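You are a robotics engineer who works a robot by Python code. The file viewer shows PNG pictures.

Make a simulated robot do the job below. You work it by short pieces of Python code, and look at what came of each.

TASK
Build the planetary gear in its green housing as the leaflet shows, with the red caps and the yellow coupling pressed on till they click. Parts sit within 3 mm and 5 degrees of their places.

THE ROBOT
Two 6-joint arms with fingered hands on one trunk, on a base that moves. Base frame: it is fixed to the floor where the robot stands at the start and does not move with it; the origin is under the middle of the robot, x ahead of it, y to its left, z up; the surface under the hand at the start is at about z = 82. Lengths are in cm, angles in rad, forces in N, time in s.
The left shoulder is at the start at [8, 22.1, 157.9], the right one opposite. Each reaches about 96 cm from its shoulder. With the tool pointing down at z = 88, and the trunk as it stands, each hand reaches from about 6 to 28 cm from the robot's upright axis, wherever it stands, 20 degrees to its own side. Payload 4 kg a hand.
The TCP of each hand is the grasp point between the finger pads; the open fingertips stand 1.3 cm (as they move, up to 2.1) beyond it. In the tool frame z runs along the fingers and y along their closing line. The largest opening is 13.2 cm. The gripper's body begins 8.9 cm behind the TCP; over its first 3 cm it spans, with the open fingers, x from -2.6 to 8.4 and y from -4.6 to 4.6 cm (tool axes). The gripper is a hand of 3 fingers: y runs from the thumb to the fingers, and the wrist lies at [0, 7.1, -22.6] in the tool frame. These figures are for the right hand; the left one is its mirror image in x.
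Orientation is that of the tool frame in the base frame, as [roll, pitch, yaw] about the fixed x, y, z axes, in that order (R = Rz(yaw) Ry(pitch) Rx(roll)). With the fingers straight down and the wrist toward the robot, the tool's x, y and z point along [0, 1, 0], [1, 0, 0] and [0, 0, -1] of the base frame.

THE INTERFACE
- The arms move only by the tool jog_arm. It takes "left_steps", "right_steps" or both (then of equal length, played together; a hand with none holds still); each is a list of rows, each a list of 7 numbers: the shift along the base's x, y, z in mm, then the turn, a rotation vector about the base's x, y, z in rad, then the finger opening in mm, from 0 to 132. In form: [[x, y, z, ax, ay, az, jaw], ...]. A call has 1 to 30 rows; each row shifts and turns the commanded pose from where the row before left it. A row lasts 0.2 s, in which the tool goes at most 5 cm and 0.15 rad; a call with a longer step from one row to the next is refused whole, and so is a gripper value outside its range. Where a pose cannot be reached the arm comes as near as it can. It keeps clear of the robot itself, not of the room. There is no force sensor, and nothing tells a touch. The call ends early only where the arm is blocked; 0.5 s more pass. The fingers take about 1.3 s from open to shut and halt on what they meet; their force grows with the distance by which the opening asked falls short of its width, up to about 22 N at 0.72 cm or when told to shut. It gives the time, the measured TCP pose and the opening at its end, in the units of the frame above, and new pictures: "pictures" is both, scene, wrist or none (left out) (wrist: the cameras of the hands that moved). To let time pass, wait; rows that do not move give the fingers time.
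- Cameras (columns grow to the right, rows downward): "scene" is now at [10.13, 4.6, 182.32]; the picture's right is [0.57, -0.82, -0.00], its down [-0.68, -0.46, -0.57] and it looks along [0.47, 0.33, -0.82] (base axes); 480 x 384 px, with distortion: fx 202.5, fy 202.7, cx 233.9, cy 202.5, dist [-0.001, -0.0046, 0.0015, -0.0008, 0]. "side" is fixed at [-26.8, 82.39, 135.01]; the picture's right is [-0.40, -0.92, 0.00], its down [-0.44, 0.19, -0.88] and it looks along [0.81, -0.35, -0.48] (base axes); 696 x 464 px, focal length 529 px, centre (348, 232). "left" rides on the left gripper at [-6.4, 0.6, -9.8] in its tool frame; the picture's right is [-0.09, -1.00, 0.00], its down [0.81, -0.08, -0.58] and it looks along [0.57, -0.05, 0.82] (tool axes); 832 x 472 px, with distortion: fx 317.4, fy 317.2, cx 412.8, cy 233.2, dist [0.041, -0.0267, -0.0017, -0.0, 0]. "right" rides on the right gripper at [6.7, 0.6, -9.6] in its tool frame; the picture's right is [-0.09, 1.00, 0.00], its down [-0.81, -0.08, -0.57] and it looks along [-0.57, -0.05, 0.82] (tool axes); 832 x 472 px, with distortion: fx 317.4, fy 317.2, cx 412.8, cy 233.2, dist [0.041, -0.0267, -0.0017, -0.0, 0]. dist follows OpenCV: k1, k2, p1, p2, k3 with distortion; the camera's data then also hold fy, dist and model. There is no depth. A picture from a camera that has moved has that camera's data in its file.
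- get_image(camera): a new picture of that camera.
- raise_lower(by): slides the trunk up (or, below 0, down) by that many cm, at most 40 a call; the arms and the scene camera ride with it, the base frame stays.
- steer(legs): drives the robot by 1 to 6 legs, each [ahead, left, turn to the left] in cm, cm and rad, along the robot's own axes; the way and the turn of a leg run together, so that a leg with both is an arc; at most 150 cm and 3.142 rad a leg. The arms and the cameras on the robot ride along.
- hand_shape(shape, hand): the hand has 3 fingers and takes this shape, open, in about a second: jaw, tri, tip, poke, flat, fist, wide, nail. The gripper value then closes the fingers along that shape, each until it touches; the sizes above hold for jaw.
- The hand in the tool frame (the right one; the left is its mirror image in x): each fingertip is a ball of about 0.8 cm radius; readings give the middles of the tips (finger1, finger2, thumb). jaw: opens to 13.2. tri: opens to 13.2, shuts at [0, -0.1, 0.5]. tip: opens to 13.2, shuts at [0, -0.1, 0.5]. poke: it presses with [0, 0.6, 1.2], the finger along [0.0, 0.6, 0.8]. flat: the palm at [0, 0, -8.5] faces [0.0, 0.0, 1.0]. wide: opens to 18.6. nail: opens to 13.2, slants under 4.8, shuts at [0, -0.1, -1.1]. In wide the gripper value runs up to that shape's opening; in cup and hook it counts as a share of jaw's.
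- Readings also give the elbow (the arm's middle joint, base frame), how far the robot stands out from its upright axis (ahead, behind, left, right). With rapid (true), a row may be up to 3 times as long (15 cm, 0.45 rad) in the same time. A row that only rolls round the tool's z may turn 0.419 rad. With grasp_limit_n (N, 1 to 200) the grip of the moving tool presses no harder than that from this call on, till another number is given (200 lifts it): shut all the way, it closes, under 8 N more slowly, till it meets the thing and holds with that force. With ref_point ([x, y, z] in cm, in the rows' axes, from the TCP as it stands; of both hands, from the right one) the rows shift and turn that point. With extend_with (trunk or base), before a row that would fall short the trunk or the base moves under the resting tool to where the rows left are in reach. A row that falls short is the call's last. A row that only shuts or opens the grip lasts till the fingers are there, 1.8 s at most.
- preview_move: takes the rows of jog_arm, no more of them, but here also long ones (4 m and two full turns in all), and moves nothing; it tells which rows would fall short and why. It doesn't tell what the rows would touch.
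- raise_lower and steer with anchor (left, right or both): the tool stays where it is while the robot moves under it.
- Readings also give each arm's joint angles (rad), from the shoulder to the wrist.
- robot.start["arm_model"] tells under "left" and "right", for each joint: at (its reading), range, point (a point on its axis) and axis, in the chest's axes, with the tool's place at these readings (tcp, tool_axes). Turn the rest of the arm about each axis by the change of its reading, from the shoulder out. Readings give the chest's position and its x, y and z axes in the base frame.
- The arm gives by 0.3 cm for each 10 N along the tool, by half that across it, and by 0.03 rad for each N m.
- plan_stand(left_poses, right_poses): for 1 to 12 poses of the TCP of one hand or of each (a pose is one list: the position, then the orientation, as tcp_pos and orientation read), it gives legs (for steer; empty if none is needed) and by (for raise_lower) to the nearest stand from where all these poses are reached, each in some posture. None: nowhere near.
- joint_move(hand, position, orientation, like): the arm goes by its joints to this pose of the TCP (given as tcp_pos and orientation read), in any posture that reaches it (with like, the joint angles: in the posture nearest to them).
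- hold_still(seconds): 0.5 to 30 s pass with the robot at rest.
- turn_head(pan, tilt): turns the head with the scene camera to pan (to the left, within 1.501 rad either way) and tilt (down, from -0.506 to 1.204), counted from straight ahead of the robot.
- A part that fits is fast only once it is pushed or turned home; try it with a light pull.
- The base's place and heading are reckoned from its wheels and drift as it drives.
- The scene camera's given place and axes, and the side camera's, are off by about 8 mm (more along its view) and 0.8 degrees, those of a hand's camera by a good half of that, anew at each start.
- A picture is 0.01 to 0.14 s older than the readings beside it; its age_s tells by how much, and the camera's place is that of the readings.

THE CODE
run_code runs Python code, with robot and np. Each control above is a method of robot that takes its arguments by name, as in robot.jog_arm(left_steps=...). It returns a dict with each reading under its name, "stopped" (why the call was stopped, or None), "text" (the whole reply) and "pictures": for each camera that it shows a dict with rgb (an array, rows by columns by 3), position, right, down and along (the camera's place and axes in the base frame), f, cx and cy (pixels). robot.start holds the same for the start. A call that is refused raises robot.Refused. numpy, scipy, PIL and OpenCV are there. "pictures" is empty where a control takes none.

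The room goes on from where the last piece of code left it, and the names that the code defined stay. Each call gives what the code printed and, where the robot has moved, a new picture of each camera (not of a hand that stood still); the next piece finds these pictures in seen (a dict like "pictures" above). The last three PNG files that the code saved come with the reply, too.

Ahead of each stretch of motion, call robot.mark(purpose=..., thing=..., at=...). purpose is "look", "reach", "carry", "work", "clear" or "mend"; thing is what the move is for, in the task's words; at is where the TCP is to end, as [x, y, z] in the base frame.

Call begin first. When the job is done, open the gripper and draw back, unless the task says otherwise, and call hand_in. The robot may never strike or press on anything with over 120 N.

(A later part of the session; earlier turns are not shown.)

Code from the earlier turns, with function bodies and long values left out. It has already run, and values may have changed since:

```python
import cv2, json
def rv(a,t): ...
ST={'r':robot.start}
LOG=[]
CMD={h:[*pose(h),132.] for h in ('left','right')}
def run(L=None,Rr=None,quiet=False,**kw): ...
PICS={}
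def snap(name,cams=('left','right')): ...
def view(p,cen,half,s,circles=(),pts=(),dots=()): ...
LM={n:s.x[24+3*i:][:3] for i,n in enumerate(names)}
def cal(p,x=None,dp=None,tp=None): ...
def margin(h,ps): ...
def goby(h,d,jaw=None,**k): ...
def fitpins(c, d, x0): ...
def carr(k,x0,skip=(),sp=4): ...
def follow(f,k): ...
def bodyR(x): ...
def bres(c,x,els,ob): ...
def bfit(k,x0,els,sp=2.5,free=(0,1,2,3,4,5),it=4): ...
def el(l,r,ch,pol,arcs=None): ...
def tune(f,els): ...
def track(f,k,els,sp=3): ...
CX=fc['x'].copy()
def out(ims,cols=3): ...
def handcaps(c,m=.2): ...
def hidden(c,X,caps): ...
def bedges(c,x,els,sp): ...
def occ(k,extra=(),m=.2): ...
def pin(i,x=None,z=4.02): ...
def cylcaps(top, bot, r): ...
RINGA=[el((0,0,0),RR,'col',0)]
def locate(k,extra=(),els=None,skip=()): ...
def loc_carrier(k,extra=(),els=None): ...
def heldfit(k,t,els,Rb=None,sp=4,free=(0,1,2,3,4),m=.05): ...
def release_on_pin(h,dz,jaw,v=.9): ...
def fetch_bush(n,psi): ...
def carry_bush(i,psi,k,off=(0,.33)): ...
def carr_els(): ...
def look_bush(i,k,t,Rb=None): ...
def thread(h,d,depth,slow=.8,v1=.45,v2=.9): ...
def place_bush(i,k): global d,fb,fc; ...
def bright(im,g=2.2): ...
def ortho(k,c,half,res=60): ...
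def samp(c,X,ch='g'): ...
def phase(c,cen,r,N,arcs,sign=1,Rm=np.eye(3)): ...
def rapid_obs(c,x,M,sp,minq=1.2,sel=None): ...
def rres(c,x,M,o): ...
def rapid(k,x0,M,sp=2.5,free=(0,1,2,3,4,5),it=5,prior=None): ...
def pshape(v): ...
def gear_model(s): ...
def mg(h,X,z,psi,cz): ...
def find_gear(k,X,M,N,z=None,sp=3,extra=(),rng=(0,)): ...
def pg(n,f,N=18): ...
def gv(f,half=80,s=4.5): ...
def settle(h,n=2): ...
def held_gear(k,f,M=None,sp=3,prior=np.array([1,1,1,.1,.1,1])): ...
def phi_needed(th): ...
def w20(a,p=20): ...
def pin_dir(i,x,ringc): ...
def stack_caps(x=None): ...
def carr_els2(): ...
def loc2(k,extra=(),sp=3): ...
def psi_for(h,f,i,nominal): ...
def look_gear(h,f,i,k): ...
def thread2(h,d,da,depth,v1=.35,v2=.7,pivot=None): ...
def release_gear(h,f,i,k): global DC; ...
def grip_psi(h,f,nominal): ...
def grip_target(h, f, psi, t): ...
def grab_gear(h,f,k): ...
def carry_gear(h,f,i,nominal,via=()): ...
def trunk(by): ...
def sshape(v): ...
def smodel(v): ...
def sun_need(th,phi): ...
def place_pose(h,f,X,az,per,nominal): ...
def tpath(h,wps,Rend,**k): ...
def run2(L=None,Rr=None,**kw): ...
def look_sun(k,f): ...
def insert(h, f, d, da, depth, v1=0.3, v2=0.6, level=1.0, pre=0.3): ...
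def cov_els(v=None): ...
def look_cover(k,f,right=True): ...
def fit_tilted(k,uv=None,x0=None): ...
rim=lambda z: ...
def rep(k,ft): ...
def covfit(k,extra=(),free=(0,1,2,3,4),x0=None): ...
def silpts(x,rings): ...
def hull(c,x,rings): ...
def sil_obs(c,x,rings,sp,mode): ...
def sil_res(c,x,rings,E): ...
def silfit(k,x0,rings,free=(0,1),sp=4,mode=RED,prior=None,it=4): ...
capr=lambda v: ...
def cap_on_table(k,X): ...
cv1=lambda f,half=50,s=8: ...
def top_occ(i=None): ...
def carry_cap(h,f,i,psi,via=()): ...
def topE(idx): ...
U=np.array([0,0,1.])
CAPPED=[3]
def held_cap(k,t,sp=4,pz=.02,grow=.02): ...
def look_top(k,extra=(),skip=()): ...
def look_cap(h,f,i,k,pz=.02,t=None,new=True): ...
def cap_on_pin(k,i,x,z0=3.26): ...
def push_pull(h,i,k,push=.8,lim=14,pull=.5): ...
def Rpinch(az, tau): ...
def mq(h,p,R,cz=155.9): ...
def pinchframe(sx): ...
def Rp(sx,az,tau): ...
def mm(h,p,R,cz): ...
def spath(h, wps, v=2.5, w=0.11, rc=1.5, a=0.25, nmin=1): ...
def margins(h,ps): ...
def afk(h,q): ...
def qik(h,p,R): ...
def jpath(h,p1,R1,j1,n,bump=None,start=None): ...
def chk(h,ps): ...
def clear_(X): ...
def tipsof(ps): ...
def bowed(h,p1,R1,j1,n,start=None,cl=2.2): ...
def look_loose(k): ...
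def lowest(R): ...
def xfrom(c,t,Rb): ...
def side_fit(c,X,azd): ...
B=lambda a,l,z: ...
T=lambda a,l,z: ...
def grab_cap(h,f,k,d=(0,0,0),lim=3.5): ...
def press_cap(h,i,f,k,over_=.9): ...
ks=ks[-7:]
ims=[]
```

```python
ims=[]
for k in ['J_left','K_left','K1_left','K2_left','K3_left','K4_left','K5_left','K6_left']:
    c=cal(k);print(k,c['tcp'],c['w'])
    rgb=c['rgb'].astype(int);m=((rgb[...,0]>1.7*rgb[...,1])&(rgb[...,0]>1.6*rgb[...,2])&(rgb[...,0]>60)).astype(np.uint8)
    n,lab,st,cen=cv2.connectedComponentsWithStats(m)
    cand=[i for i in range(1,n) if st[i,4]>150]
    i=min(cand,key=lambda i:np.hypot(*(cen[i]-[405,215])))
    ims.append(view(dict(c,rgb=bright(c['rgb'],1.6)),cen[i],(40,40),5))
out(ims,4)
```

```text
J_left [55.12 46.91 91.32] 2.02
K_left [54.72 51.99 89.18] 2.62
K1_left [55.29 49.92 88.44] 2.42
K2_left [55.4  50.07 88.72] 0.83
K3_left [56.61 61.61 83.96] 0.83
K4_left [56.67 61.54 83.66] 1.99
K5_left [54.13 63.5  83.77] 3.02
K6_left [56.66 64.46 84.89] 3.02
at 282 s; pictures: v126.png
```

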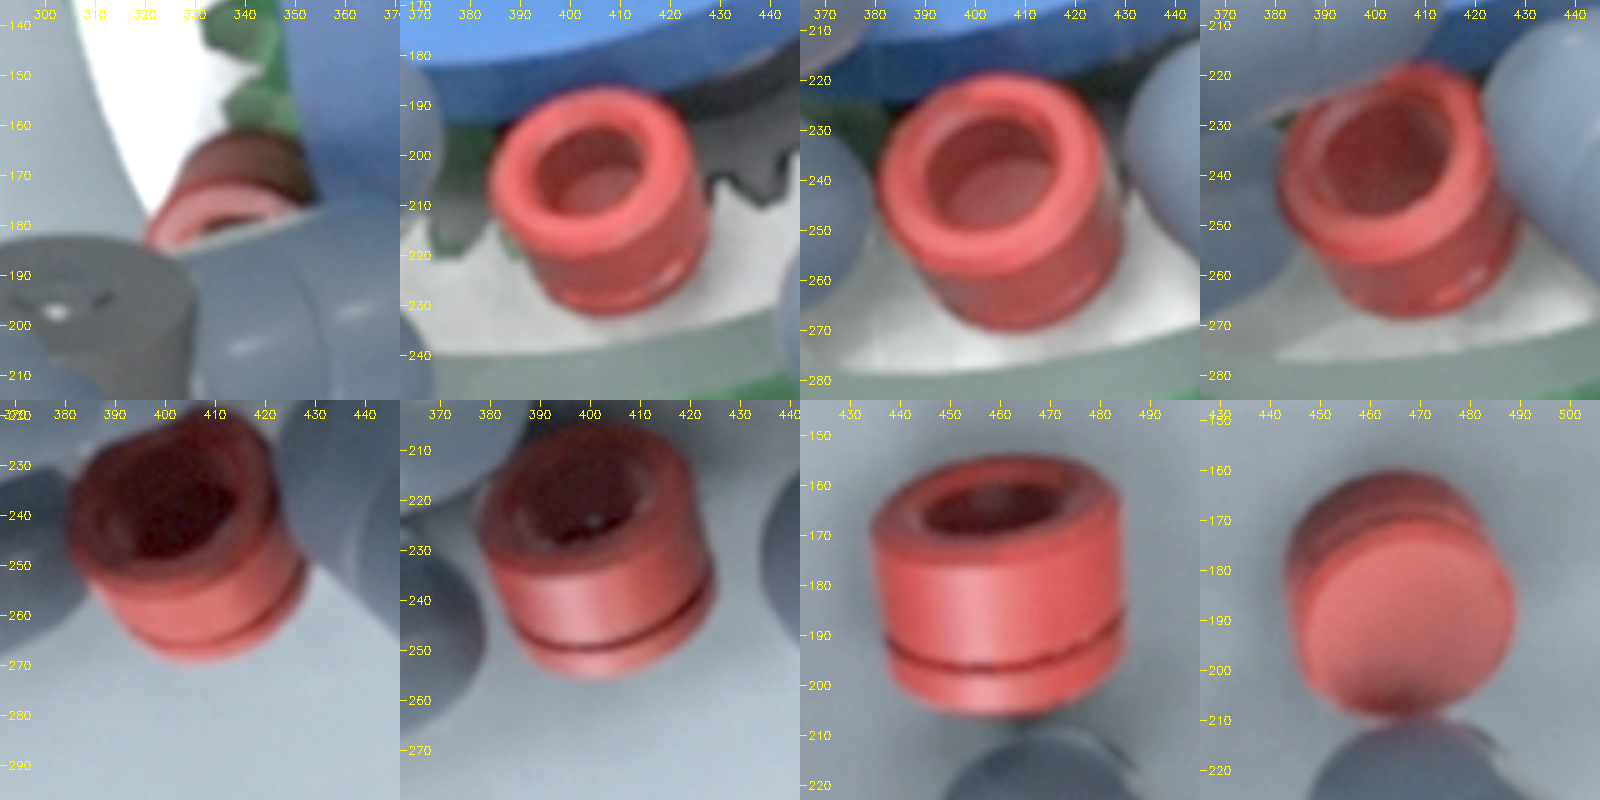

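```python
robot.mark(purpose='mend',thing='red cap',at=list(CMD['left'][0]+[0,0,1.5]))
goby('left',[0,0,1.5],v=.6,grasp_limit_n=3.5)
print(ST['r']['left_fingertips'])
f,g,fc,d=look_cap('left',dict(t=np.array([.1,.3,1.52])),1,'M1')
```

```text
Traceback (most recent call last):
  File "code171", line 2, in <module>
    goby('left',[0,0,1.5],v=.6,grasp_limit_n=3.5)
    ~~~~^^^^^^^^^^^^^^^^^^^^^^^^^^^^^^^^^^^^^^^^^
  File "code27", line 3, in goby
    def goby(h,d,jaw=None,**k): return go(h,[(CMD[h][0]+np.array(d,float),None,jaw)],**k)
                                       ~~^^^^^^^^^^^^^^^^^^^^^^^^^^^^^^^^^^^^^^^^^^^^^^^^
  File "code22", line 3, in go
    ps=path(h,wps,**k);m=margin(h,ps);assert m>0.02,('margin',m)
TypeError: path() got an unexpected keyword argument 'grasp_limit_n'
at 282 s; pictures: none, as the robot has not moved
```

```python
robot.mark(purpose='mend',thing='red cap',at=list(CMD['left'][0]+[0,0,1.5]))
p,R,j=CMD['left']
run(L=[(p+U*z,R,j) for z in (.4,.95,1.5)],grasp_limit_n=3.5)
print(ST['r']['left_fingertips'])
f,g,fc,d=look_cap('left',dict(t=np.array([.1,.3,1.52])),1,'M1')
```

```text
t 282.9 stopped None chest [26.97, 23.53, 155.84]
  left [55.34 46.53 92.08] err [ 0.02 -0.16  0.1 ] rot [-0.24  0.12  0.33] w 1.02 q [-0.351, -0.065, 0.0, 1.642, 0.654, -1.85, 1.236]
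[[-1.25, 1.27, 0.5], [1.24, 1.31, 0.47], [0.01, -1.36, 0.39]]
held cap c [55.234, 46.946, 90.634] tool [0.213, 0.249, 1.524] tilt [0.0, -0.7] rms 0.39 n 60
carrier [ 0.1   0.01 -1.39] yaw -2.15 {0: [-0.0, 0.01], 2: [-0.0, 0.01], 3: [-0.0, 0.0]} cover [ 0.01 -0.07] ring [57.13 43.56 86.81]
pin top - cap bottom [ 0.04  0.11 -1.19] tilt base [-0.19 -0.65]
at 283 s; pictures: scene, left, side, v127.png
```

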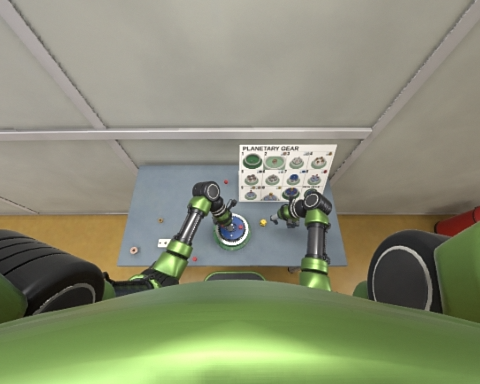

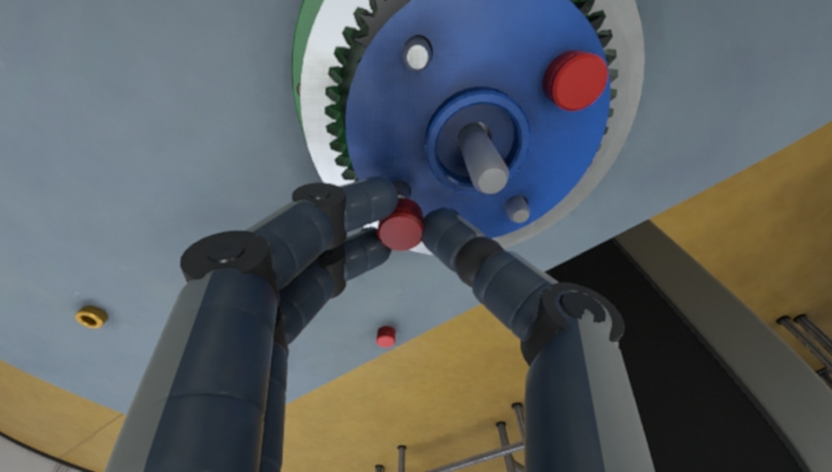

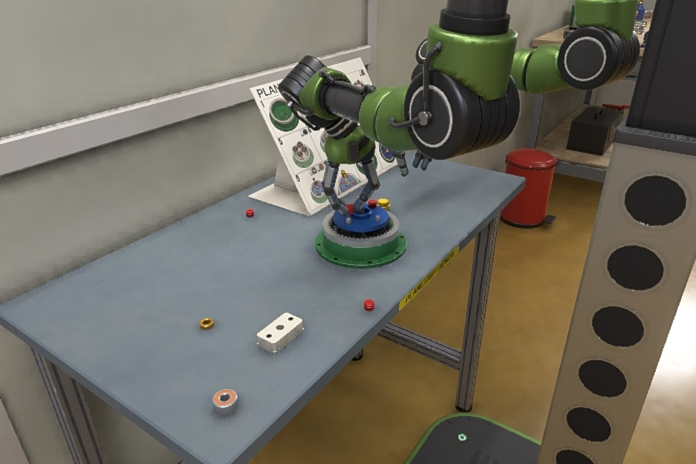

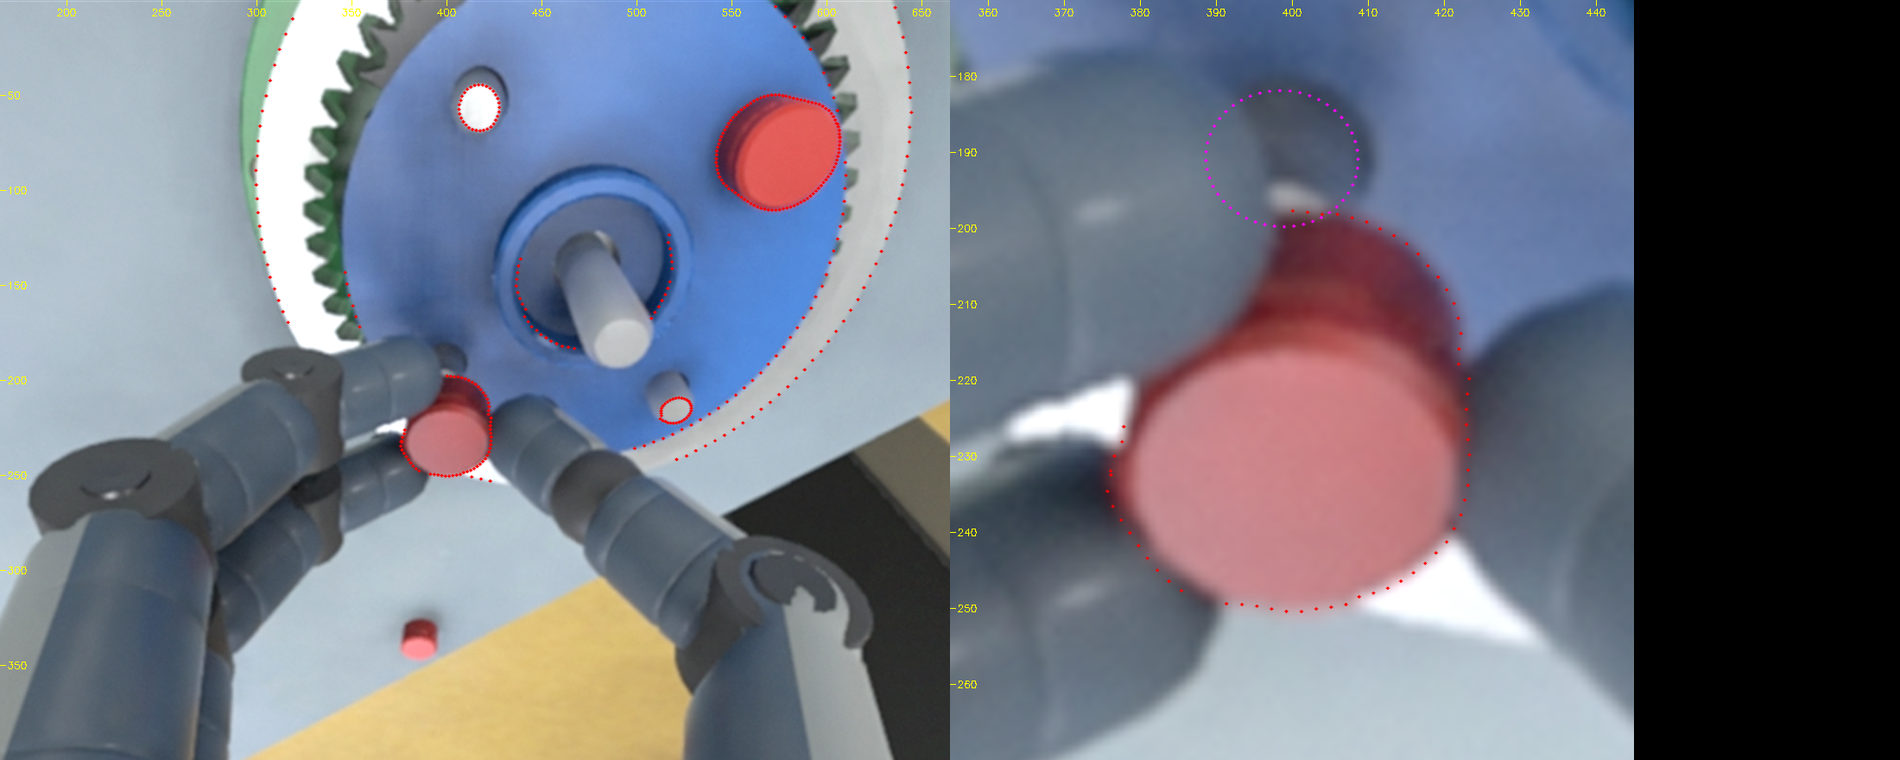

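```python
for k in ['L1_left','L2_left','L3_left','pt1_left','M1_left']:
    print(k,PICS[k]['tips'].tolist());ff=held_cap(k,[.05,.25,1.45],pz=.5)
for k,sk in [('L4a_left',1),('H4_right',3)]:
    cp=list(CAPPED);CAPPED[:]=[j for j in cp if j!=sk]
    ex=top_occ()+cylcaps(pin(sk,z=4.4),pin(sk,z=3.3),.95);CAPPED[:]=cp
    g_=bfit(occ(k,ex+cylcaps(LM['ring']+[0,0,1.2],LM['ring']+[0,0,1.0],5.5)),np.r_[LM['ring'],0,0,0],RINGA,sp=5,free=(0,1,2))
    x=CX.copy();x[:3]=CX[:3]-LM['ring']+g_['c'];o=pin(sk,x,0)-x[:3];o/=np.linalg.norm(o);ax=np.cross(U,o)
    x[3:5]=ax[:2]*.06;x[:3]+=o*.08
    ff=bfit(occ(k,ex,m=.1),x,topE([0,2]),sp=6,free=(0,1,2,3,4,5))
    x0=CX.copy();x0[:3]=CX[:3]-LM['ring']+g_['c']
    dd=pin(sk,ff['x'],4.47)-pin(sk,x0,4.47)
    print(k,'tilt',np.degrees(ff['tilt']),'about ax',np.degrees(ff['tilt']@ax[:2]),'rms',ff['rms'],'cap top moved out',dd@o,'side',dd@ax,'z',dd[2],'tool',ff['cam']['Rt'].T@(pin(sk,ff['x'],4.47)-ff['cam']['tcp']))
```

```text
L1_left [[-1.12, 1.18, 0.49], [1.23, 1.33, 0.46], [0.03, -1.43, 0.34]]
held cap c [57.477, 62.076, 83.042] tool [0.159, 0.226, 1.549] tilt [1.3, -1.3] rms 0.75 n 54
L2_left [[-1.12, 1.18, 0.49], [1.23, 1.33, 0.46], [0.03, -1.43, 0.34]]
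held cap c [55.237, 47.37, 90.086] tool [0.188, 0.221, 1.61] tilt [1.3, -1.2] rms 0.57 n 52
L3_left [[-1.12, 1.18, 0.49], [1.23, 1.44, 0.44], [0.06, -1.3, 0.43]]
held cap c [55.173, 47.104, 88.633] tool [0.249, 0.288, 1.518] tilt [0.3, -0.4] rms 0.31 n 60
pt1_left [[-1.25, 1.27, 0.5], [1.2, 1.44, 0.44], [-0.05, -1.26, 0.41]]
held cap c [55.321, 46.947, 89.133] tool [0.18, 0.328, 1.451] tilt [-0.1, -0.9] rms 0.36 n 54
M1_left [[-1.25, 1.27, 0.5], [1.24, 1.31, 0.47], [0.01, -1.36, 0.39]]
held cap c [55.223, 46.946, 90.617] tool [0.223, 0.247, 1.54] tilt [0.1, -0.7] rms 0.40 n 60
L4a_left tilt [-4.1  -1.78] about ax 4.447759002547386 rms 0.4725239222409089 cap top moved out 0.35240643352953893 side -0.016329118373530717 z -0.22496298817863192 tool [0.32 0.65 1.13]
H4_right tilt [3.22 4.39] about ax 4.92931718278788 rms 0.5338655793718056 cap top moved out 0.3233717835115206 side 0.25215823144531513 z -0.29331626794719057 tool [-0.17  0.32  1.28]
at 283 s; pictures: none, as the robot has not moved
```

```python
robot.mark(purpose='mend',thing='red cap',at=list(CMD['left'][0]+[0,0,d[2]-.76]))
d2=d.copy();d2[1]-=.1   # the arm drifts 1-2 mm that way when it goes down
run(L=insert('left',f,d2,0,.78,v1=.3,level=0))
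f,g,fc,d=look_cap('left',f,1,'M2',pz=.04)
```

```text
t 284.8 stopped None chest [26.96, 23.56, 155.84]
  left [55.43 46.73 90.14] err [0.07 0.02 0.12] rot [-0.24  0.12  0.33] w 1.03 q [-0.351, -0.056, 0.0, 1.574, 0.644, -1.803, 1.197]
held cap c [55.285, 47.074, 88.68] tool [0.226, 0.284, 1.485] tilt [-0.4, -0.9] rms 0.43 n 60
carrier [ 0.12 -0.01 -1.39] yaw -2.19 {0: [-0.01, 0.0], 2: [0.01, 0.01], 3: [-0.0, 0.01]} cover [ 0.   -0.06] ring [57.14 43.58 86.82]
pin top - cap bottom [ 0.03 -0.01  0.77] tilt base [ 0.22 -0.94]
at 285 s; pictures: scene, left, side, v128.png
```

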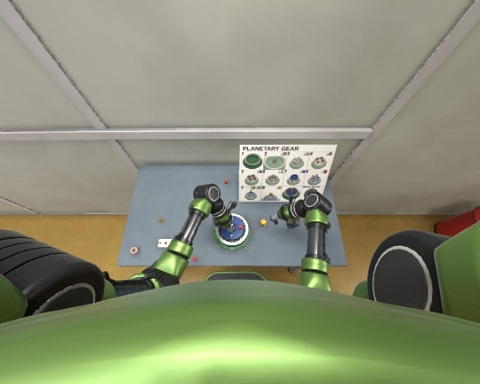

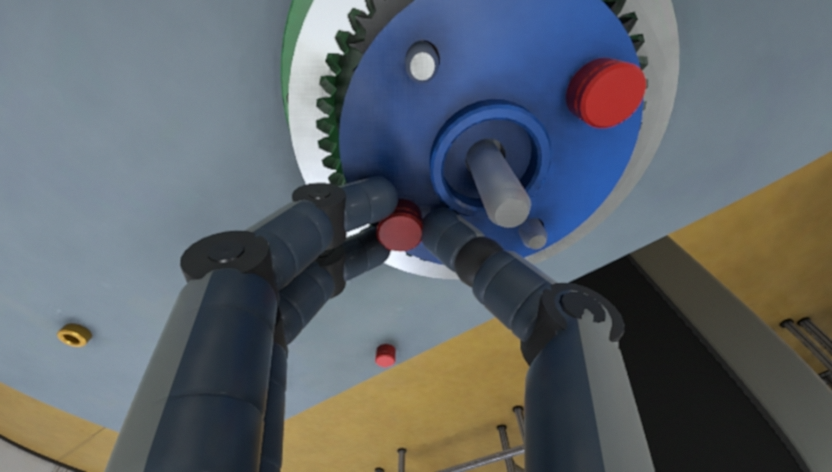

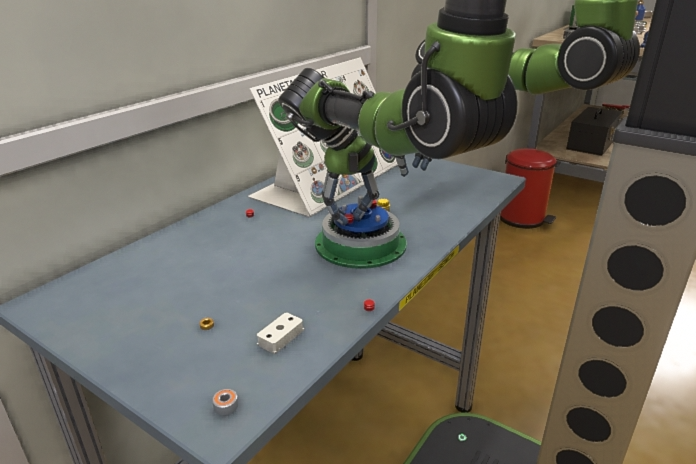

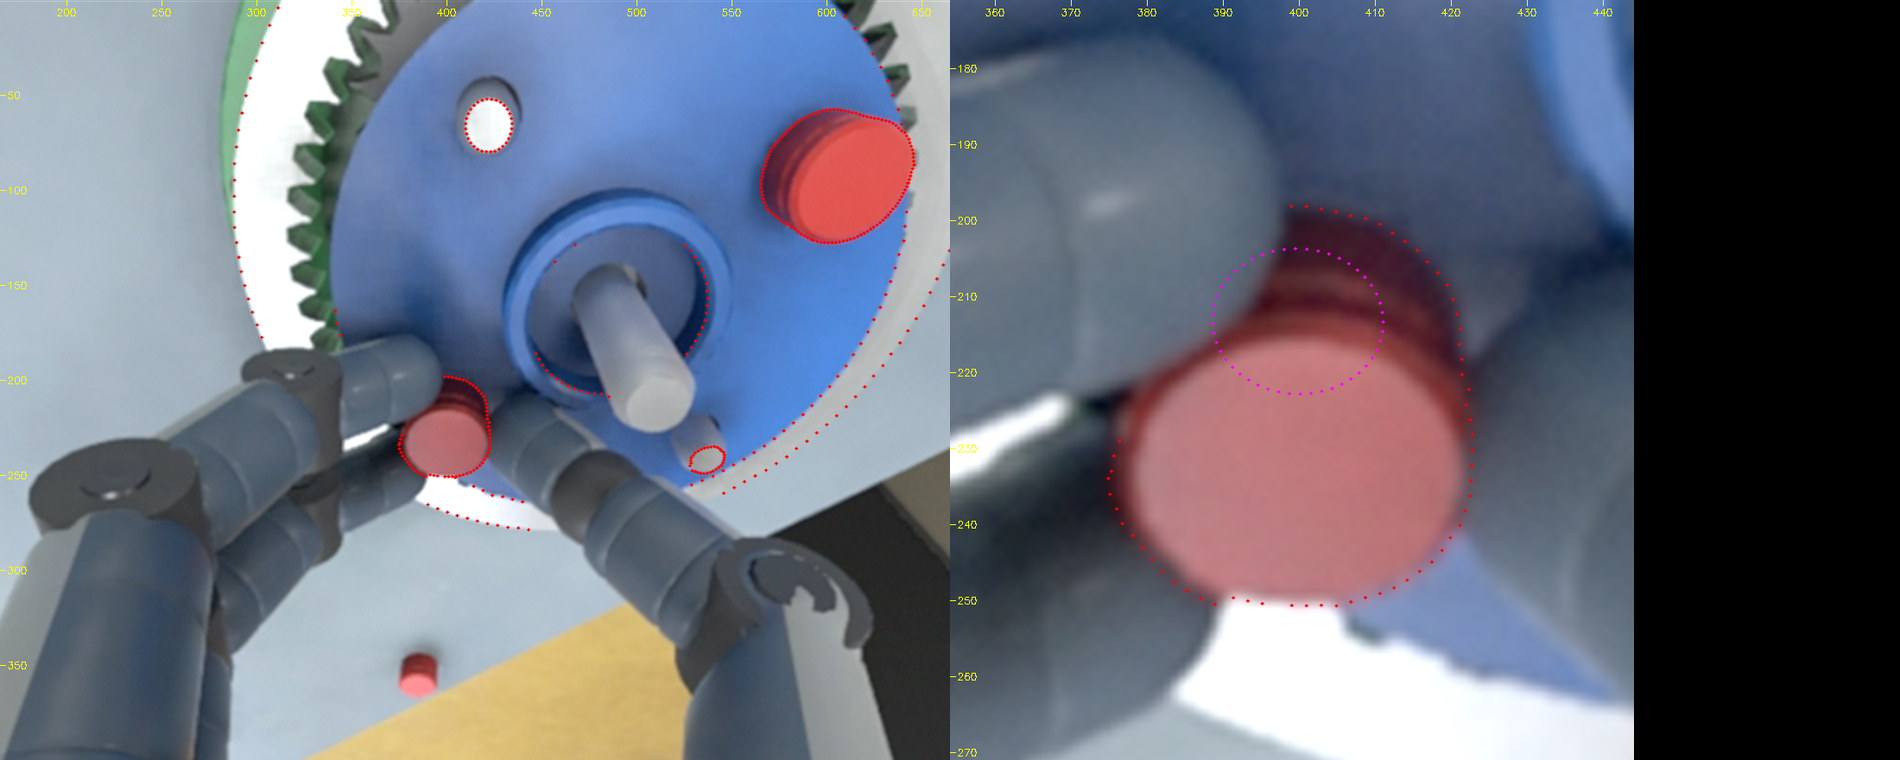

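```python
PR={}
def press_in(h,i,f,k,over_=1.1,jaw=2):
    p,R,j=CMD[h];tz=f['t'][2];zc=1.19+1.1-tz;up_=zc+.7;key='L' if h=='left' else 'Rr'
    o=pin(i,z=0)-CX[:3];o[2]=0;o/=np.linalg.norm(o);ax=np.cross(U,o)
    tt=np.array([f['t'][0],f['t'][1],1.1]);T0=p+U*zc+R@tt
    def lean(s,push=0):
        Rl=rv(ax,np.radians(3.0*s));n=rv(ax,np.radians(4.4))@U
        return (T0+s*(.3*o-.23*U)-push*n*.5-push*U*.5-Rl@R@tt,Rl@R,jaw)
    PR.update(p=p.copy(),R=R.copy(),zc=zc,up=up_,lean=lean,key=key,over=over_,jaw=jaw)
    robot.mark(purpose='work',thing='red cap',at=list(p+U*zc))
    ps=[(p,R,18),(p+U*up_*.5,R,18),(p+U*up_,R,18),(p+U*up_,R,jaw),(p+U*up_,R,jaw),(p+U*(zc+.3),R,jaw),(p+U*zc,R,jaw),lean(.5,.05),lean(1,.15),lean(1,over_*.45),lean(1,over_*.75),lean(1,over_),lean(1,over_),lean(1,over_)]
    print('margin',margin(h,ps))
    run(**{key:ps},grasp_limit_n=20);print(ST['r'][h+'_fingertips'])
    snap(k+'a',[h]);return lean_look(k+'a_'+h,i)
def lean_look(k,sk):
    cp=list(CAPPED);CAPPED[:]=[j for j in cp if j!=sk]
    ex=top_occ()+cylcaps(pin(sk,z=4.4),pin(sk,z=3.3),.95);CAPPED[:]=cp
    g_=bfit(occ(k,ex+cylcaps(LM['ring']+[0,0,1.2],LM['ring']+[0,0,1.0],5.5)),np.r_[LM['ring'],0,0,0],RINGA,sp=5,free=(0,1,2))
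    x0=CX.copy();x0[:3]=CX[:3]-LM['ring']+g_['c'];x=x0.copy();o=pin(sk,x,0)-x[:3];o/=np.linalg.norm(o);ax=np.cross(U,o)
    x[3:5]=ax[:2]*.07;x[:3]+=o*.06
    idx=[j for j in range(4) if j!=sk and j not in CAPPED]
    ff=bfit(occ(k,ex,m=.1),x,topE(idx),sp=6,free=(0,1,2,3,4,5) if len(idx)>1 else (0,1,3,4))
    dd=pin(sk,ff['x'],4.47)-pin(sk,x0,4.47);c=ff['cam']
    print('lean',np.degrees(ff['tilt']@ax[:2]).round(1),'rms %.2f'%ff['rms'],'cap top moved out %.2f side %.2f z %.2f'%(dd@o,dd@ax,dd[2]),'tool',c['Rt'].T@(pin(sk,ff['x'],4.47)-c['tcp']),'ring',g_['c'])
    out([view(dict(c,rgb=bright(c['rgb'],1.4)),(430,190),(200,150),2.6,dots=[ff['E']])]);return ff
ff=press_in('left',1,f,'M3')
```

```text
margin 0.16486388114659922
t 289.6 stopped None chest [26.64, 23.47, 155.83]
  left [55.15 47.07 90.25] err [-0.06  0.08  0.74] rot [-0.11 -0.26  0.23] w 0.0 q [-0.307, -0.066, 0.0, 1.576, 0.681, -1.81, 1.143]
[[-1.26, -0.68, 0.06], [1.16, -0.59, 0.01], [-0.01, 0.98, -0.34]]
lean 4.5 rms 0.35 cap top moved out 0.36 side -0.10 z -0.21 tool [0.19 0.4  0.5 ] ring [57.07 43.57 86.83]
at 290 s; pictures: scene, left, side, v129.png
```

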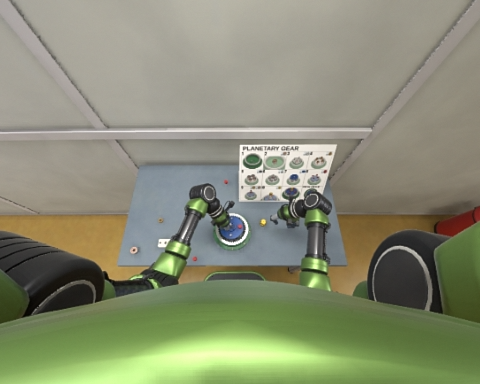

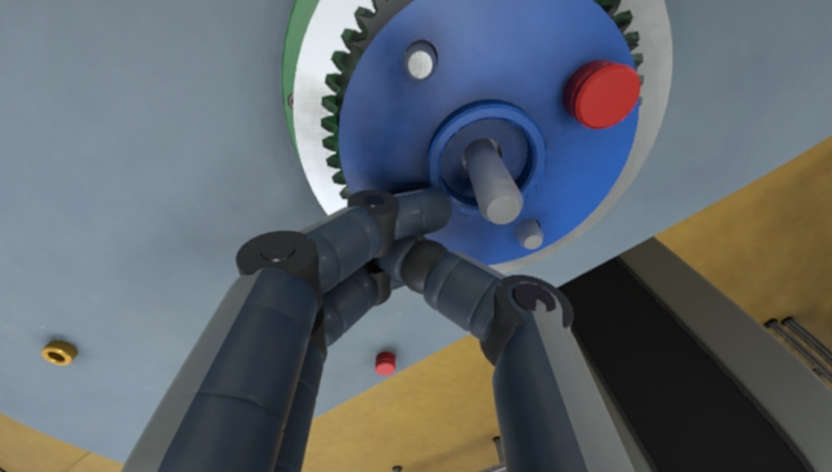

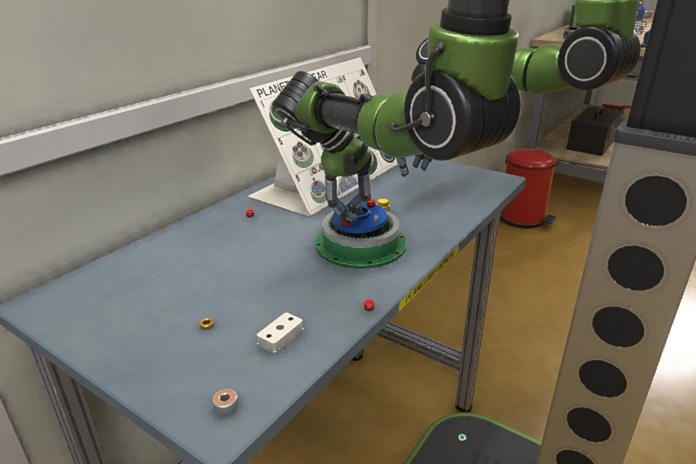

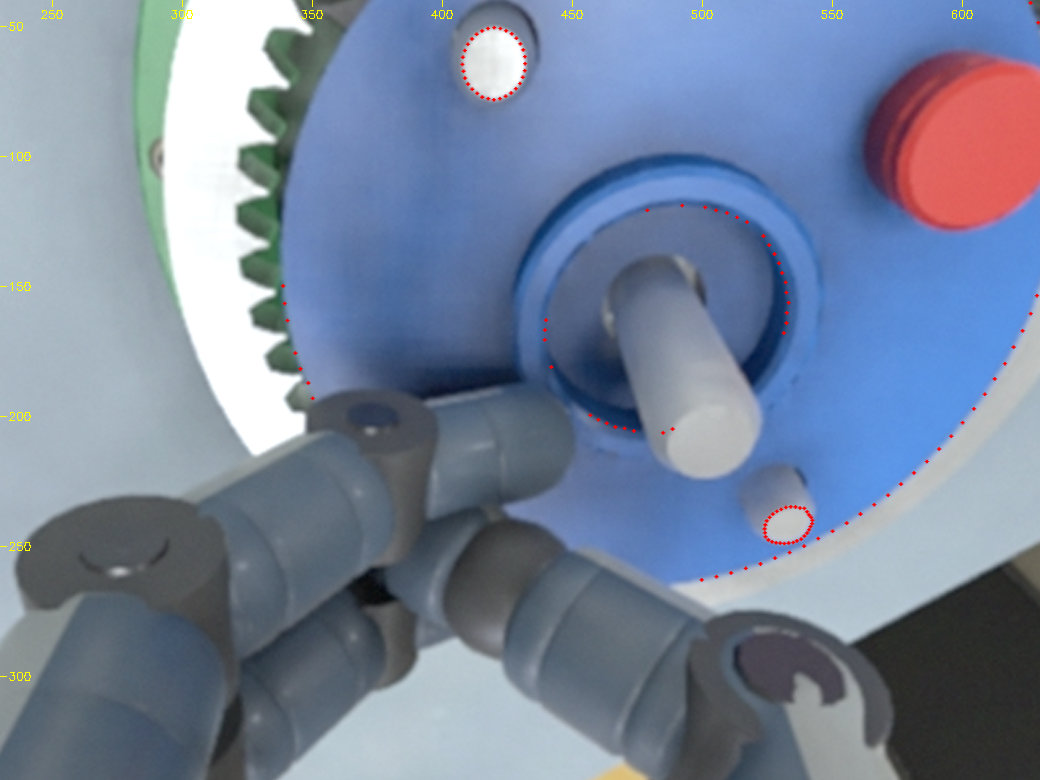

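```python
for r in LOG:
    if r['time'] in (217.4,220.7,222.3,223.9,236.6,238.4,239.5,272.8,275.9,277.2,279.9,284.8,289.6):
        print(r['time'],r['chest position'],r['chest axes'][2],r['robot x, y, heading'],r['left_tcp_pos'],r['right_tcp_pos'])
```

```text
217.4 [26.91, 23.61, 156.03] [0.0015, 0.0008, 1.0] [26.31, 23.63, 0.547] [65.28, 58.33, 87.26] [58.93, 40.21, 90.1]
220.7 [26.91, 23.63, 156.02] [0.0016, 0.001, 1.0] [26.31, 23.63, 0.547] [65.28, 58.35, 87.26] [59.01, 40.19, 91.07]
222.3 [26.76, 23.18, 155.82] [0.0006, -0.0008, 1.0] [26.32, 23.62, 0.547] [65.22, 58.13, 87.26] [59.17, 40.09, 90.91]
223.9 [27.02, 23.65, 155.96] [0.0017, 0.0012, 1.0] [26.31, 23.64, 0.547] [65.13, 58.36, 87.11] [58.99, 40.22, 89.96]
236.6 [26.82, 23.59, 155.92] [0.001, 0.0005, 1.0] [26.31, 23.63, 0.547] [55.08, 46.67, 90.29] [70.18, 24.6, 90.96]
238.4 [26.69, 23.32, 155.9] [0.0007, -0.0004, 1.0] [26.31, 23.63, 0.547] [55.01, 46.6, 89.69] [70.17, 24.46, 91.06]
239.5 [26.84, 23.36, 155.92] [0.0012, -0.0002, 1.0] [26.31, 23.63, 0.547] [55.05, 46.61, 90.06] [70.21, 24.49, 91.06]
272.8 [26.82, 23.57, 156.06] [0.0011, 0.0007, 1.0] [26.31, 23.64, 0.547] [55.34, 46.71, 90.17] [70.15, 24.64, 90.99]
275.9 [26.89, 23.58, 156.04] [0.0013, 0.0004, 1.0] [26.31, 23.63, 0.547] [55.31, 46.5, 91.51] [70.16, 24.61, 90.98]
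277.2 [26.53, 23.46, 156.01] [-0.0005, -0.0001, 1.0] [26.31, 23.63, 0.547] [55.21, 46.74, 90.73] [70.19, 24.62, 91.02]
279.9 [26.94, 23.54, 155.84] [0.001, 0.0005, 1.0] [26.31, 23.63, 0.547] [55.34, 46.63, 90.17] [70.23, 24.64, 90.96]
284.8 [26.96, 23.56, 155.84] [0.0012, 0.0006, 1.0] [26.31, 23.64, 0.547] [55.43, 46.73, 90.14] [70.24, 24.65, 90.95]
289.6 [26.64, 23.47, 155.83] [0.0003, 0.0, 1.0] [26.31, 23.64, 0.547] [55.15, 47.07, 90.25] [70.19, 24.62, 90.96]
at 290 s; pictures: none, as the robot has not moved
```

```python
lean=PR['lean']
run(L=[lean(1,1.3),lean(1,1.5),lean(1,1.7),lean(1,1.7),lean(1,1.7)],grasp_limit_n=200);print(ST['r']['left_fingertips'])
snap('M4a',['left','right']);ff=lean_look('M4a_left',1)
```

```text
t 291.2 stopped None chest [26.64, 23.58, 156.0]
  left [55.24 47.01 89.85] err [0.02 0.04 0.94] rot [-0.14 -0.37  0.41] w 0.0 q [-0.305, -0.063, 0.0, 1.567, 0.679, -1.803, 1.138]
[[-1.2, -0.74, -0.19], [1.2, -0.96, -0.06], [0.02, 1.24, -0.65]]
lean 4.3 rms 0.45 cap top moved out 0.33 side -0.09 z -0.21 tool [0.2  0.29 0.29] ring [57.14 43.56 86.68]
at 291 s; pictures: scene, side, v130.png
```

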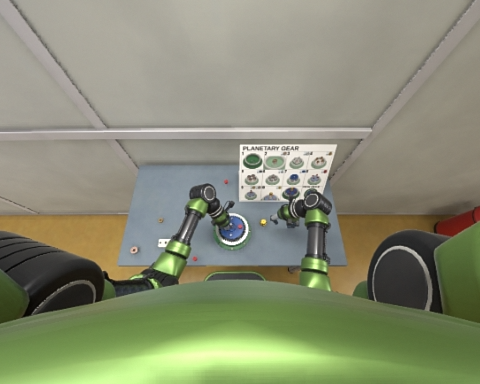

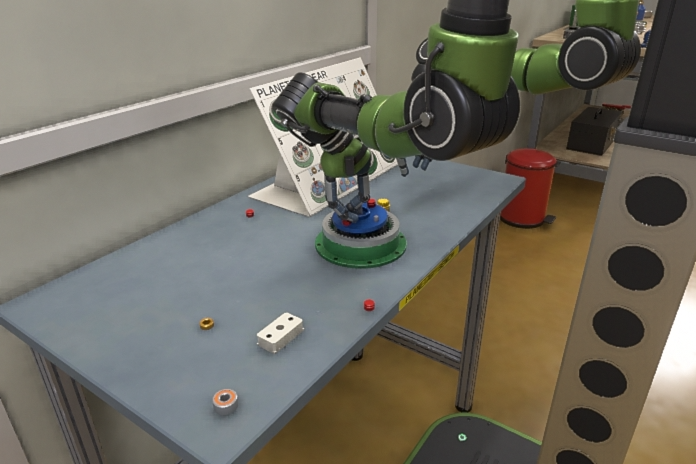

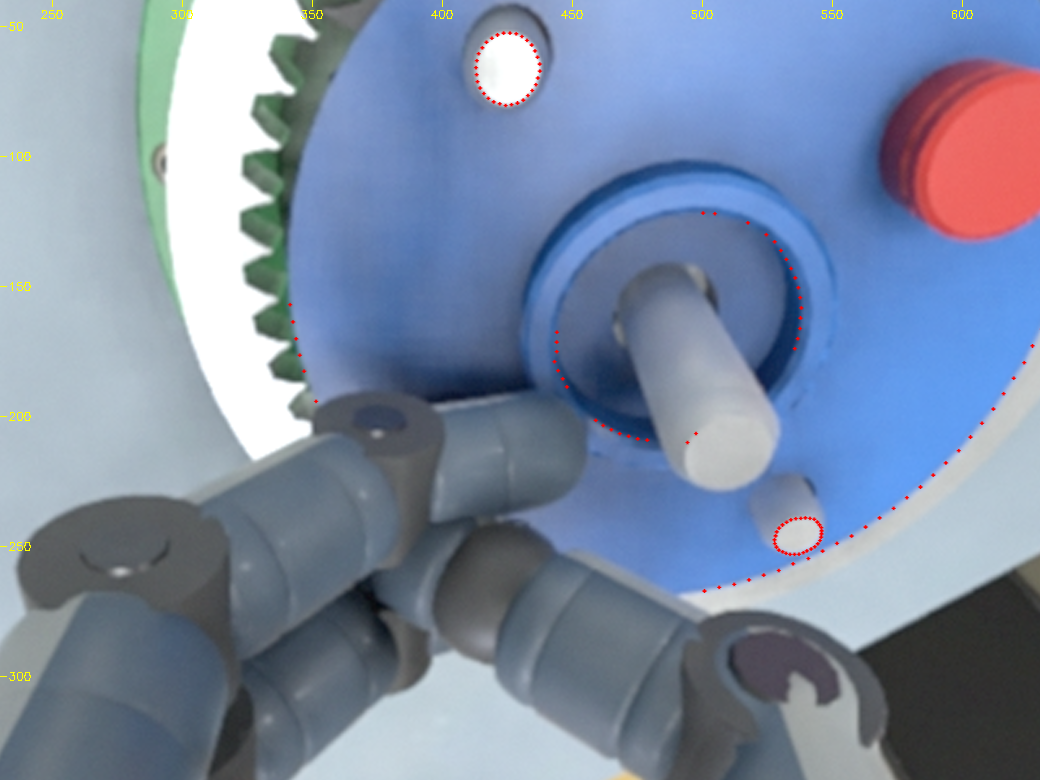

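```python
run(L=[lean(1,2.0),lean(1,2.25),lean(1,2.25),lean(1,2.25)]);print(ST['r']['left_fingertips'])
snap('M5a',['left']);ff=lean_look('M5a_left',1)
```

```text
t 292.3 stopped None chest [26.45, 23.45, 155.96]
  left [55.47 47.23 89.94] err [0.24 0.28 1.58] rot [-0.16 -0.71  0.29] w 0.0 q [-0.304, -0.061, 0.0, 1.562, 0.681, -1.799, 1.131]
[[-1.17, -0.99, -0.29], [1.23, -1.03, -0.1], [0.02, 1.24, -0.65]]
lean 4.0 rms 0.41 cap top moved out 0.28 side -0.07 z -0.19 tool [0.21 0.16 0.24] ring [57.22 43.61 86.75]
at 292 s; pictures: scene, side, v131.png
```

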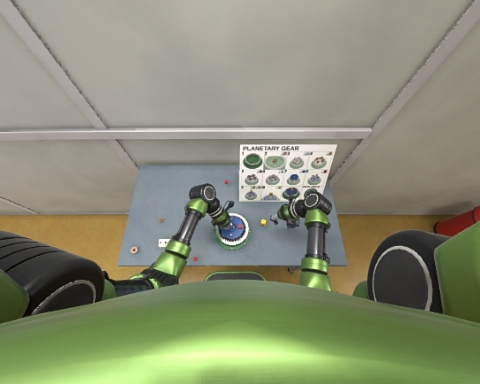

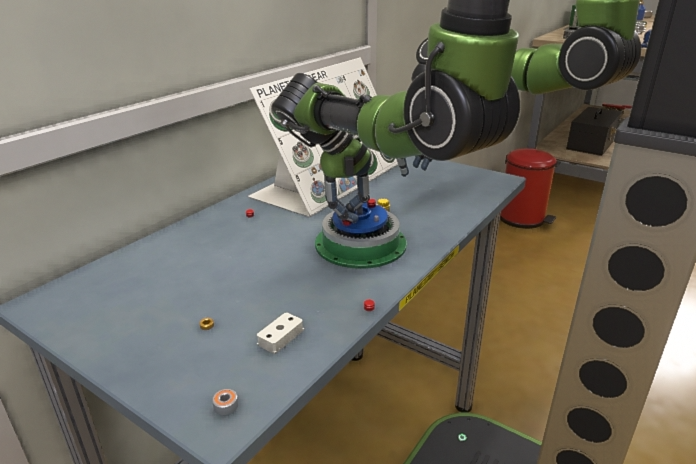

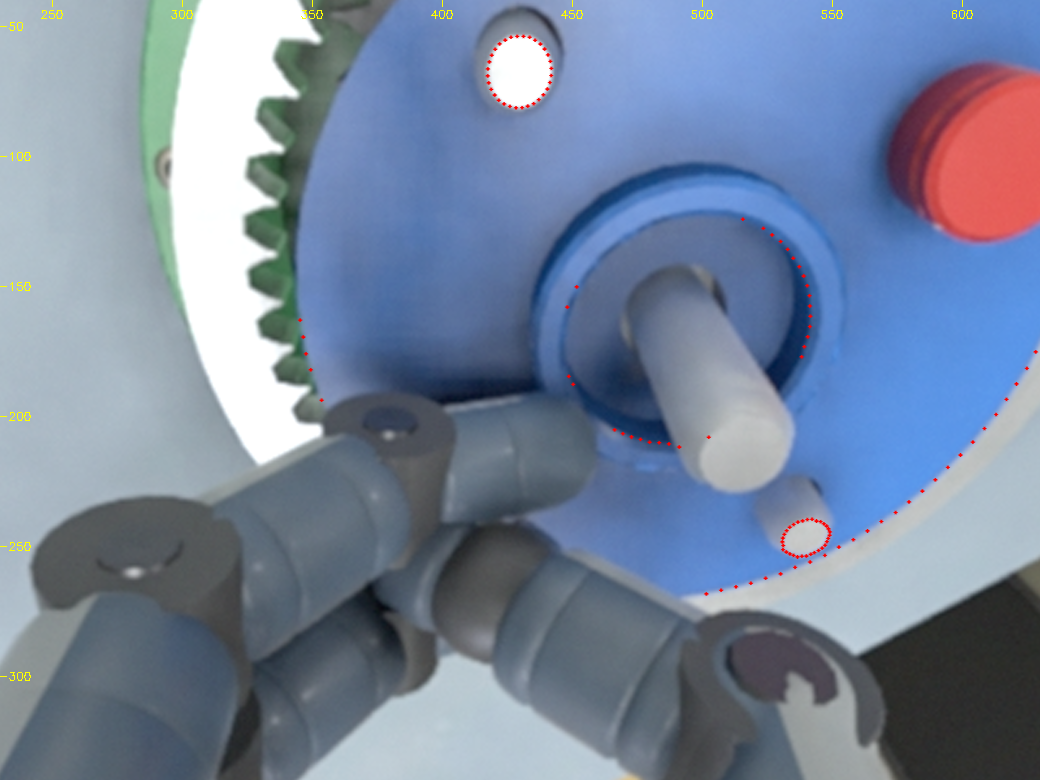

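```python
def press_out(h,i,k,deep=2.25):
    p,R,zc,up_,lean,key,jaw=[PR[n] for n in ('p','R','zc','up','lean','key','jaw')]
    ps=[lean(1,deep*.65),lean(1,deep*.25),lean(.5,-.1),(p+U*(zc+.35),R,jaw),(p+U*up_,R,jaw),(p+U*up_,R,19),(p+U*.7,R,19),(p,R,19)]
    run(**{key:ps});print(ST['r'][h+'_fingertips'])
    snap(k,[h]);g,fc=look_top(k+'_'+h,cylcaps(pin(i,z=4.4),pin(i,z=3.3),.95),skip=(i,));fq=cap_on_pin(k+'_'+h,i,fc['x'])
    CX[5]=fc['x'][5];CX[:3]=LM['ring']+fc['c']-g['c']
    out([view(dict(fq['cam'],rgb=bright(fq['cam']['rgb'],1.3)),(430,190),(200,150),2.6,dots=[fq['E'],fc['E']])])
    return g,fc,fq
g,fc,fq=press_out('left',1,'M6')
```

```text
t 295.1 stopped None chest [26.86, 23.55, 155.88]
  left [55.35 46.54 90.19] err [-0.01 -0.17  0.17] rot [-0.38  0.03  0.1 ] w 1.93 q [-0.349, -0.056, 0.0, 1.58, 0.648, -1.81, 1.197]
[[-1.22, 1.66, 0.43], [1.22, 1.83, 0.5], [-0.01, -1.82, 0.4]]
carrier [ 0.11  0.02 -1.39] yaw -2.89 {0: [-0.0, 0.0], 2: [-0.0, 0.0], 3: [0.01, 0.0]} cover [ 0.03 -0.04] ring [57.13 43.46 86.72]
cap 1 bottom above plate 3.27 lateral [-0.04 -0.02] tool [0.21 0.35 1.66] rms 0.36 n 61
at 295 s; pictures: scene, left, side, v132.png
```

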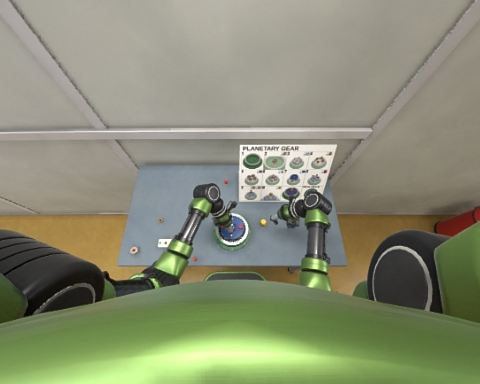

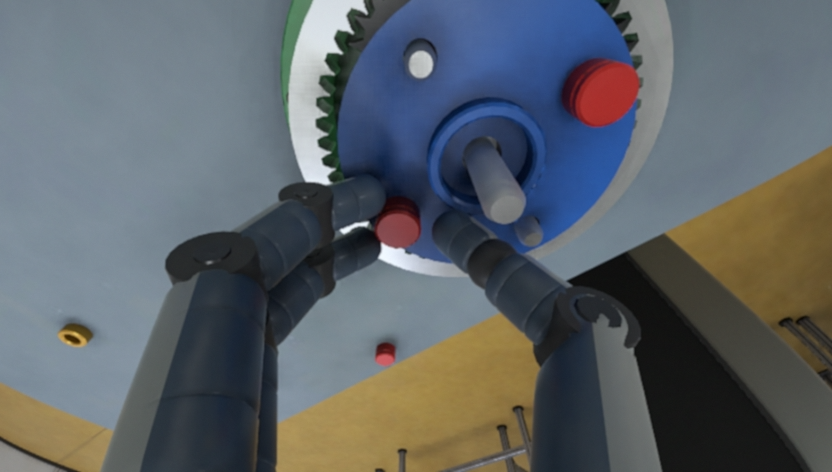

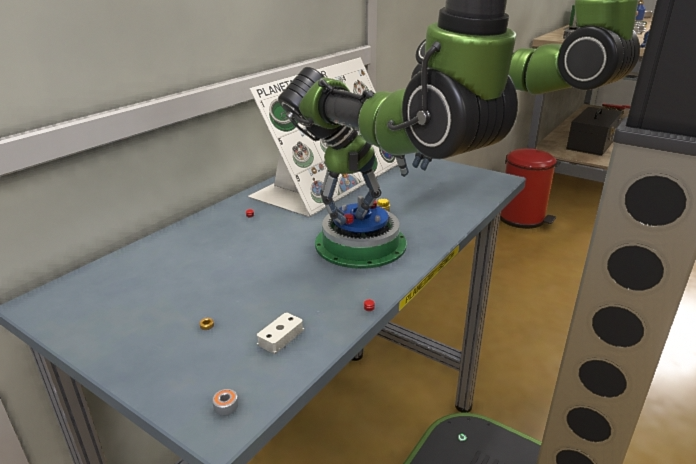

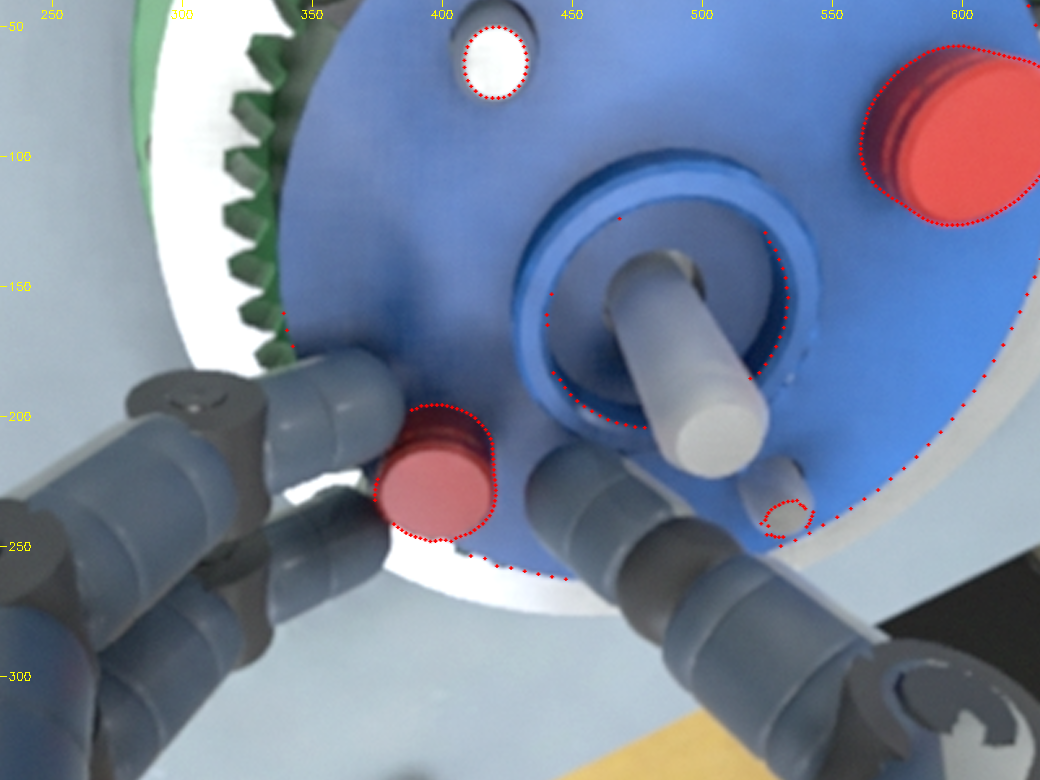

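```python
def pull_cap(h,i,fq,k):
    p,R,j=CMD[h];key='L' if h=='left' else 'Rr';dz=float(np.clip(fq['t'][2]-1.48,-.1,.35))
    robot.mark(purpose='work',thing='red cap',at=list(p+U*(.55-dz)))
    ps=([(p-U*dz,R,j)] if dz>.1 else []);p=p-U*dz if dz>.1 else p
    run(**{key:ps+[(p,R,0),(p,R,0),(p+U*.2,R,0),(p+U*.4,R,0),(p+U*.6,R,0)]},grasp_limit_n=2.5)
    print(ST['r'][h+'_fingertips'])
    snap(k,[h]);g,fc=look_top(k+'_'+h,cylcaps(pin(i,z=4.2),pin(i,z=3.3),.95),skip=(i,));f2=cap_on_pin(k+'_'+h,i,fc['x'],3.5)
    out([view(dict(f2['cam'],rgb=bright(f2['cam']['rgb'],1.3)),(415,190),(200,150),2.6,dots=[f2['E'],fc['E']])])
    return g,fc,f2
g,fc,f2=pull_cap('left',1,fq,'M7')
```

```text
t 297.2 stopped None chest [26.78, 23.52, 155.96]
  left [55.37 46.49 90.52] err [ 0.01 -0.22  0.09] rot [-0.23 -0.06  0.28] w 1.0 q [-0.351, -0.058, 0.0, 1.588, 0.649, -1.813, 1.204]
[[-1.21, 1.28, 0.61], [1.19, 1.56, 0.51], [0.05, -1.33, 0.42]]
carrier [ 0.11 -0.   -1.39] yaw -2.78 {0: [-0.01, -0.0], 2: [0.0, 0.01], 3: [-0.0, 0.0]} cover [ 0.03 -0.04] ring [57.02 43.51 86.71]
cap 1 bottom above plate 3.72 lateral [ 0.01 -0.06] tool [0.27 0.31 1.46] rms 0.66 n 50
at 297 s; pictures: scene, left, side, v133.png
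```

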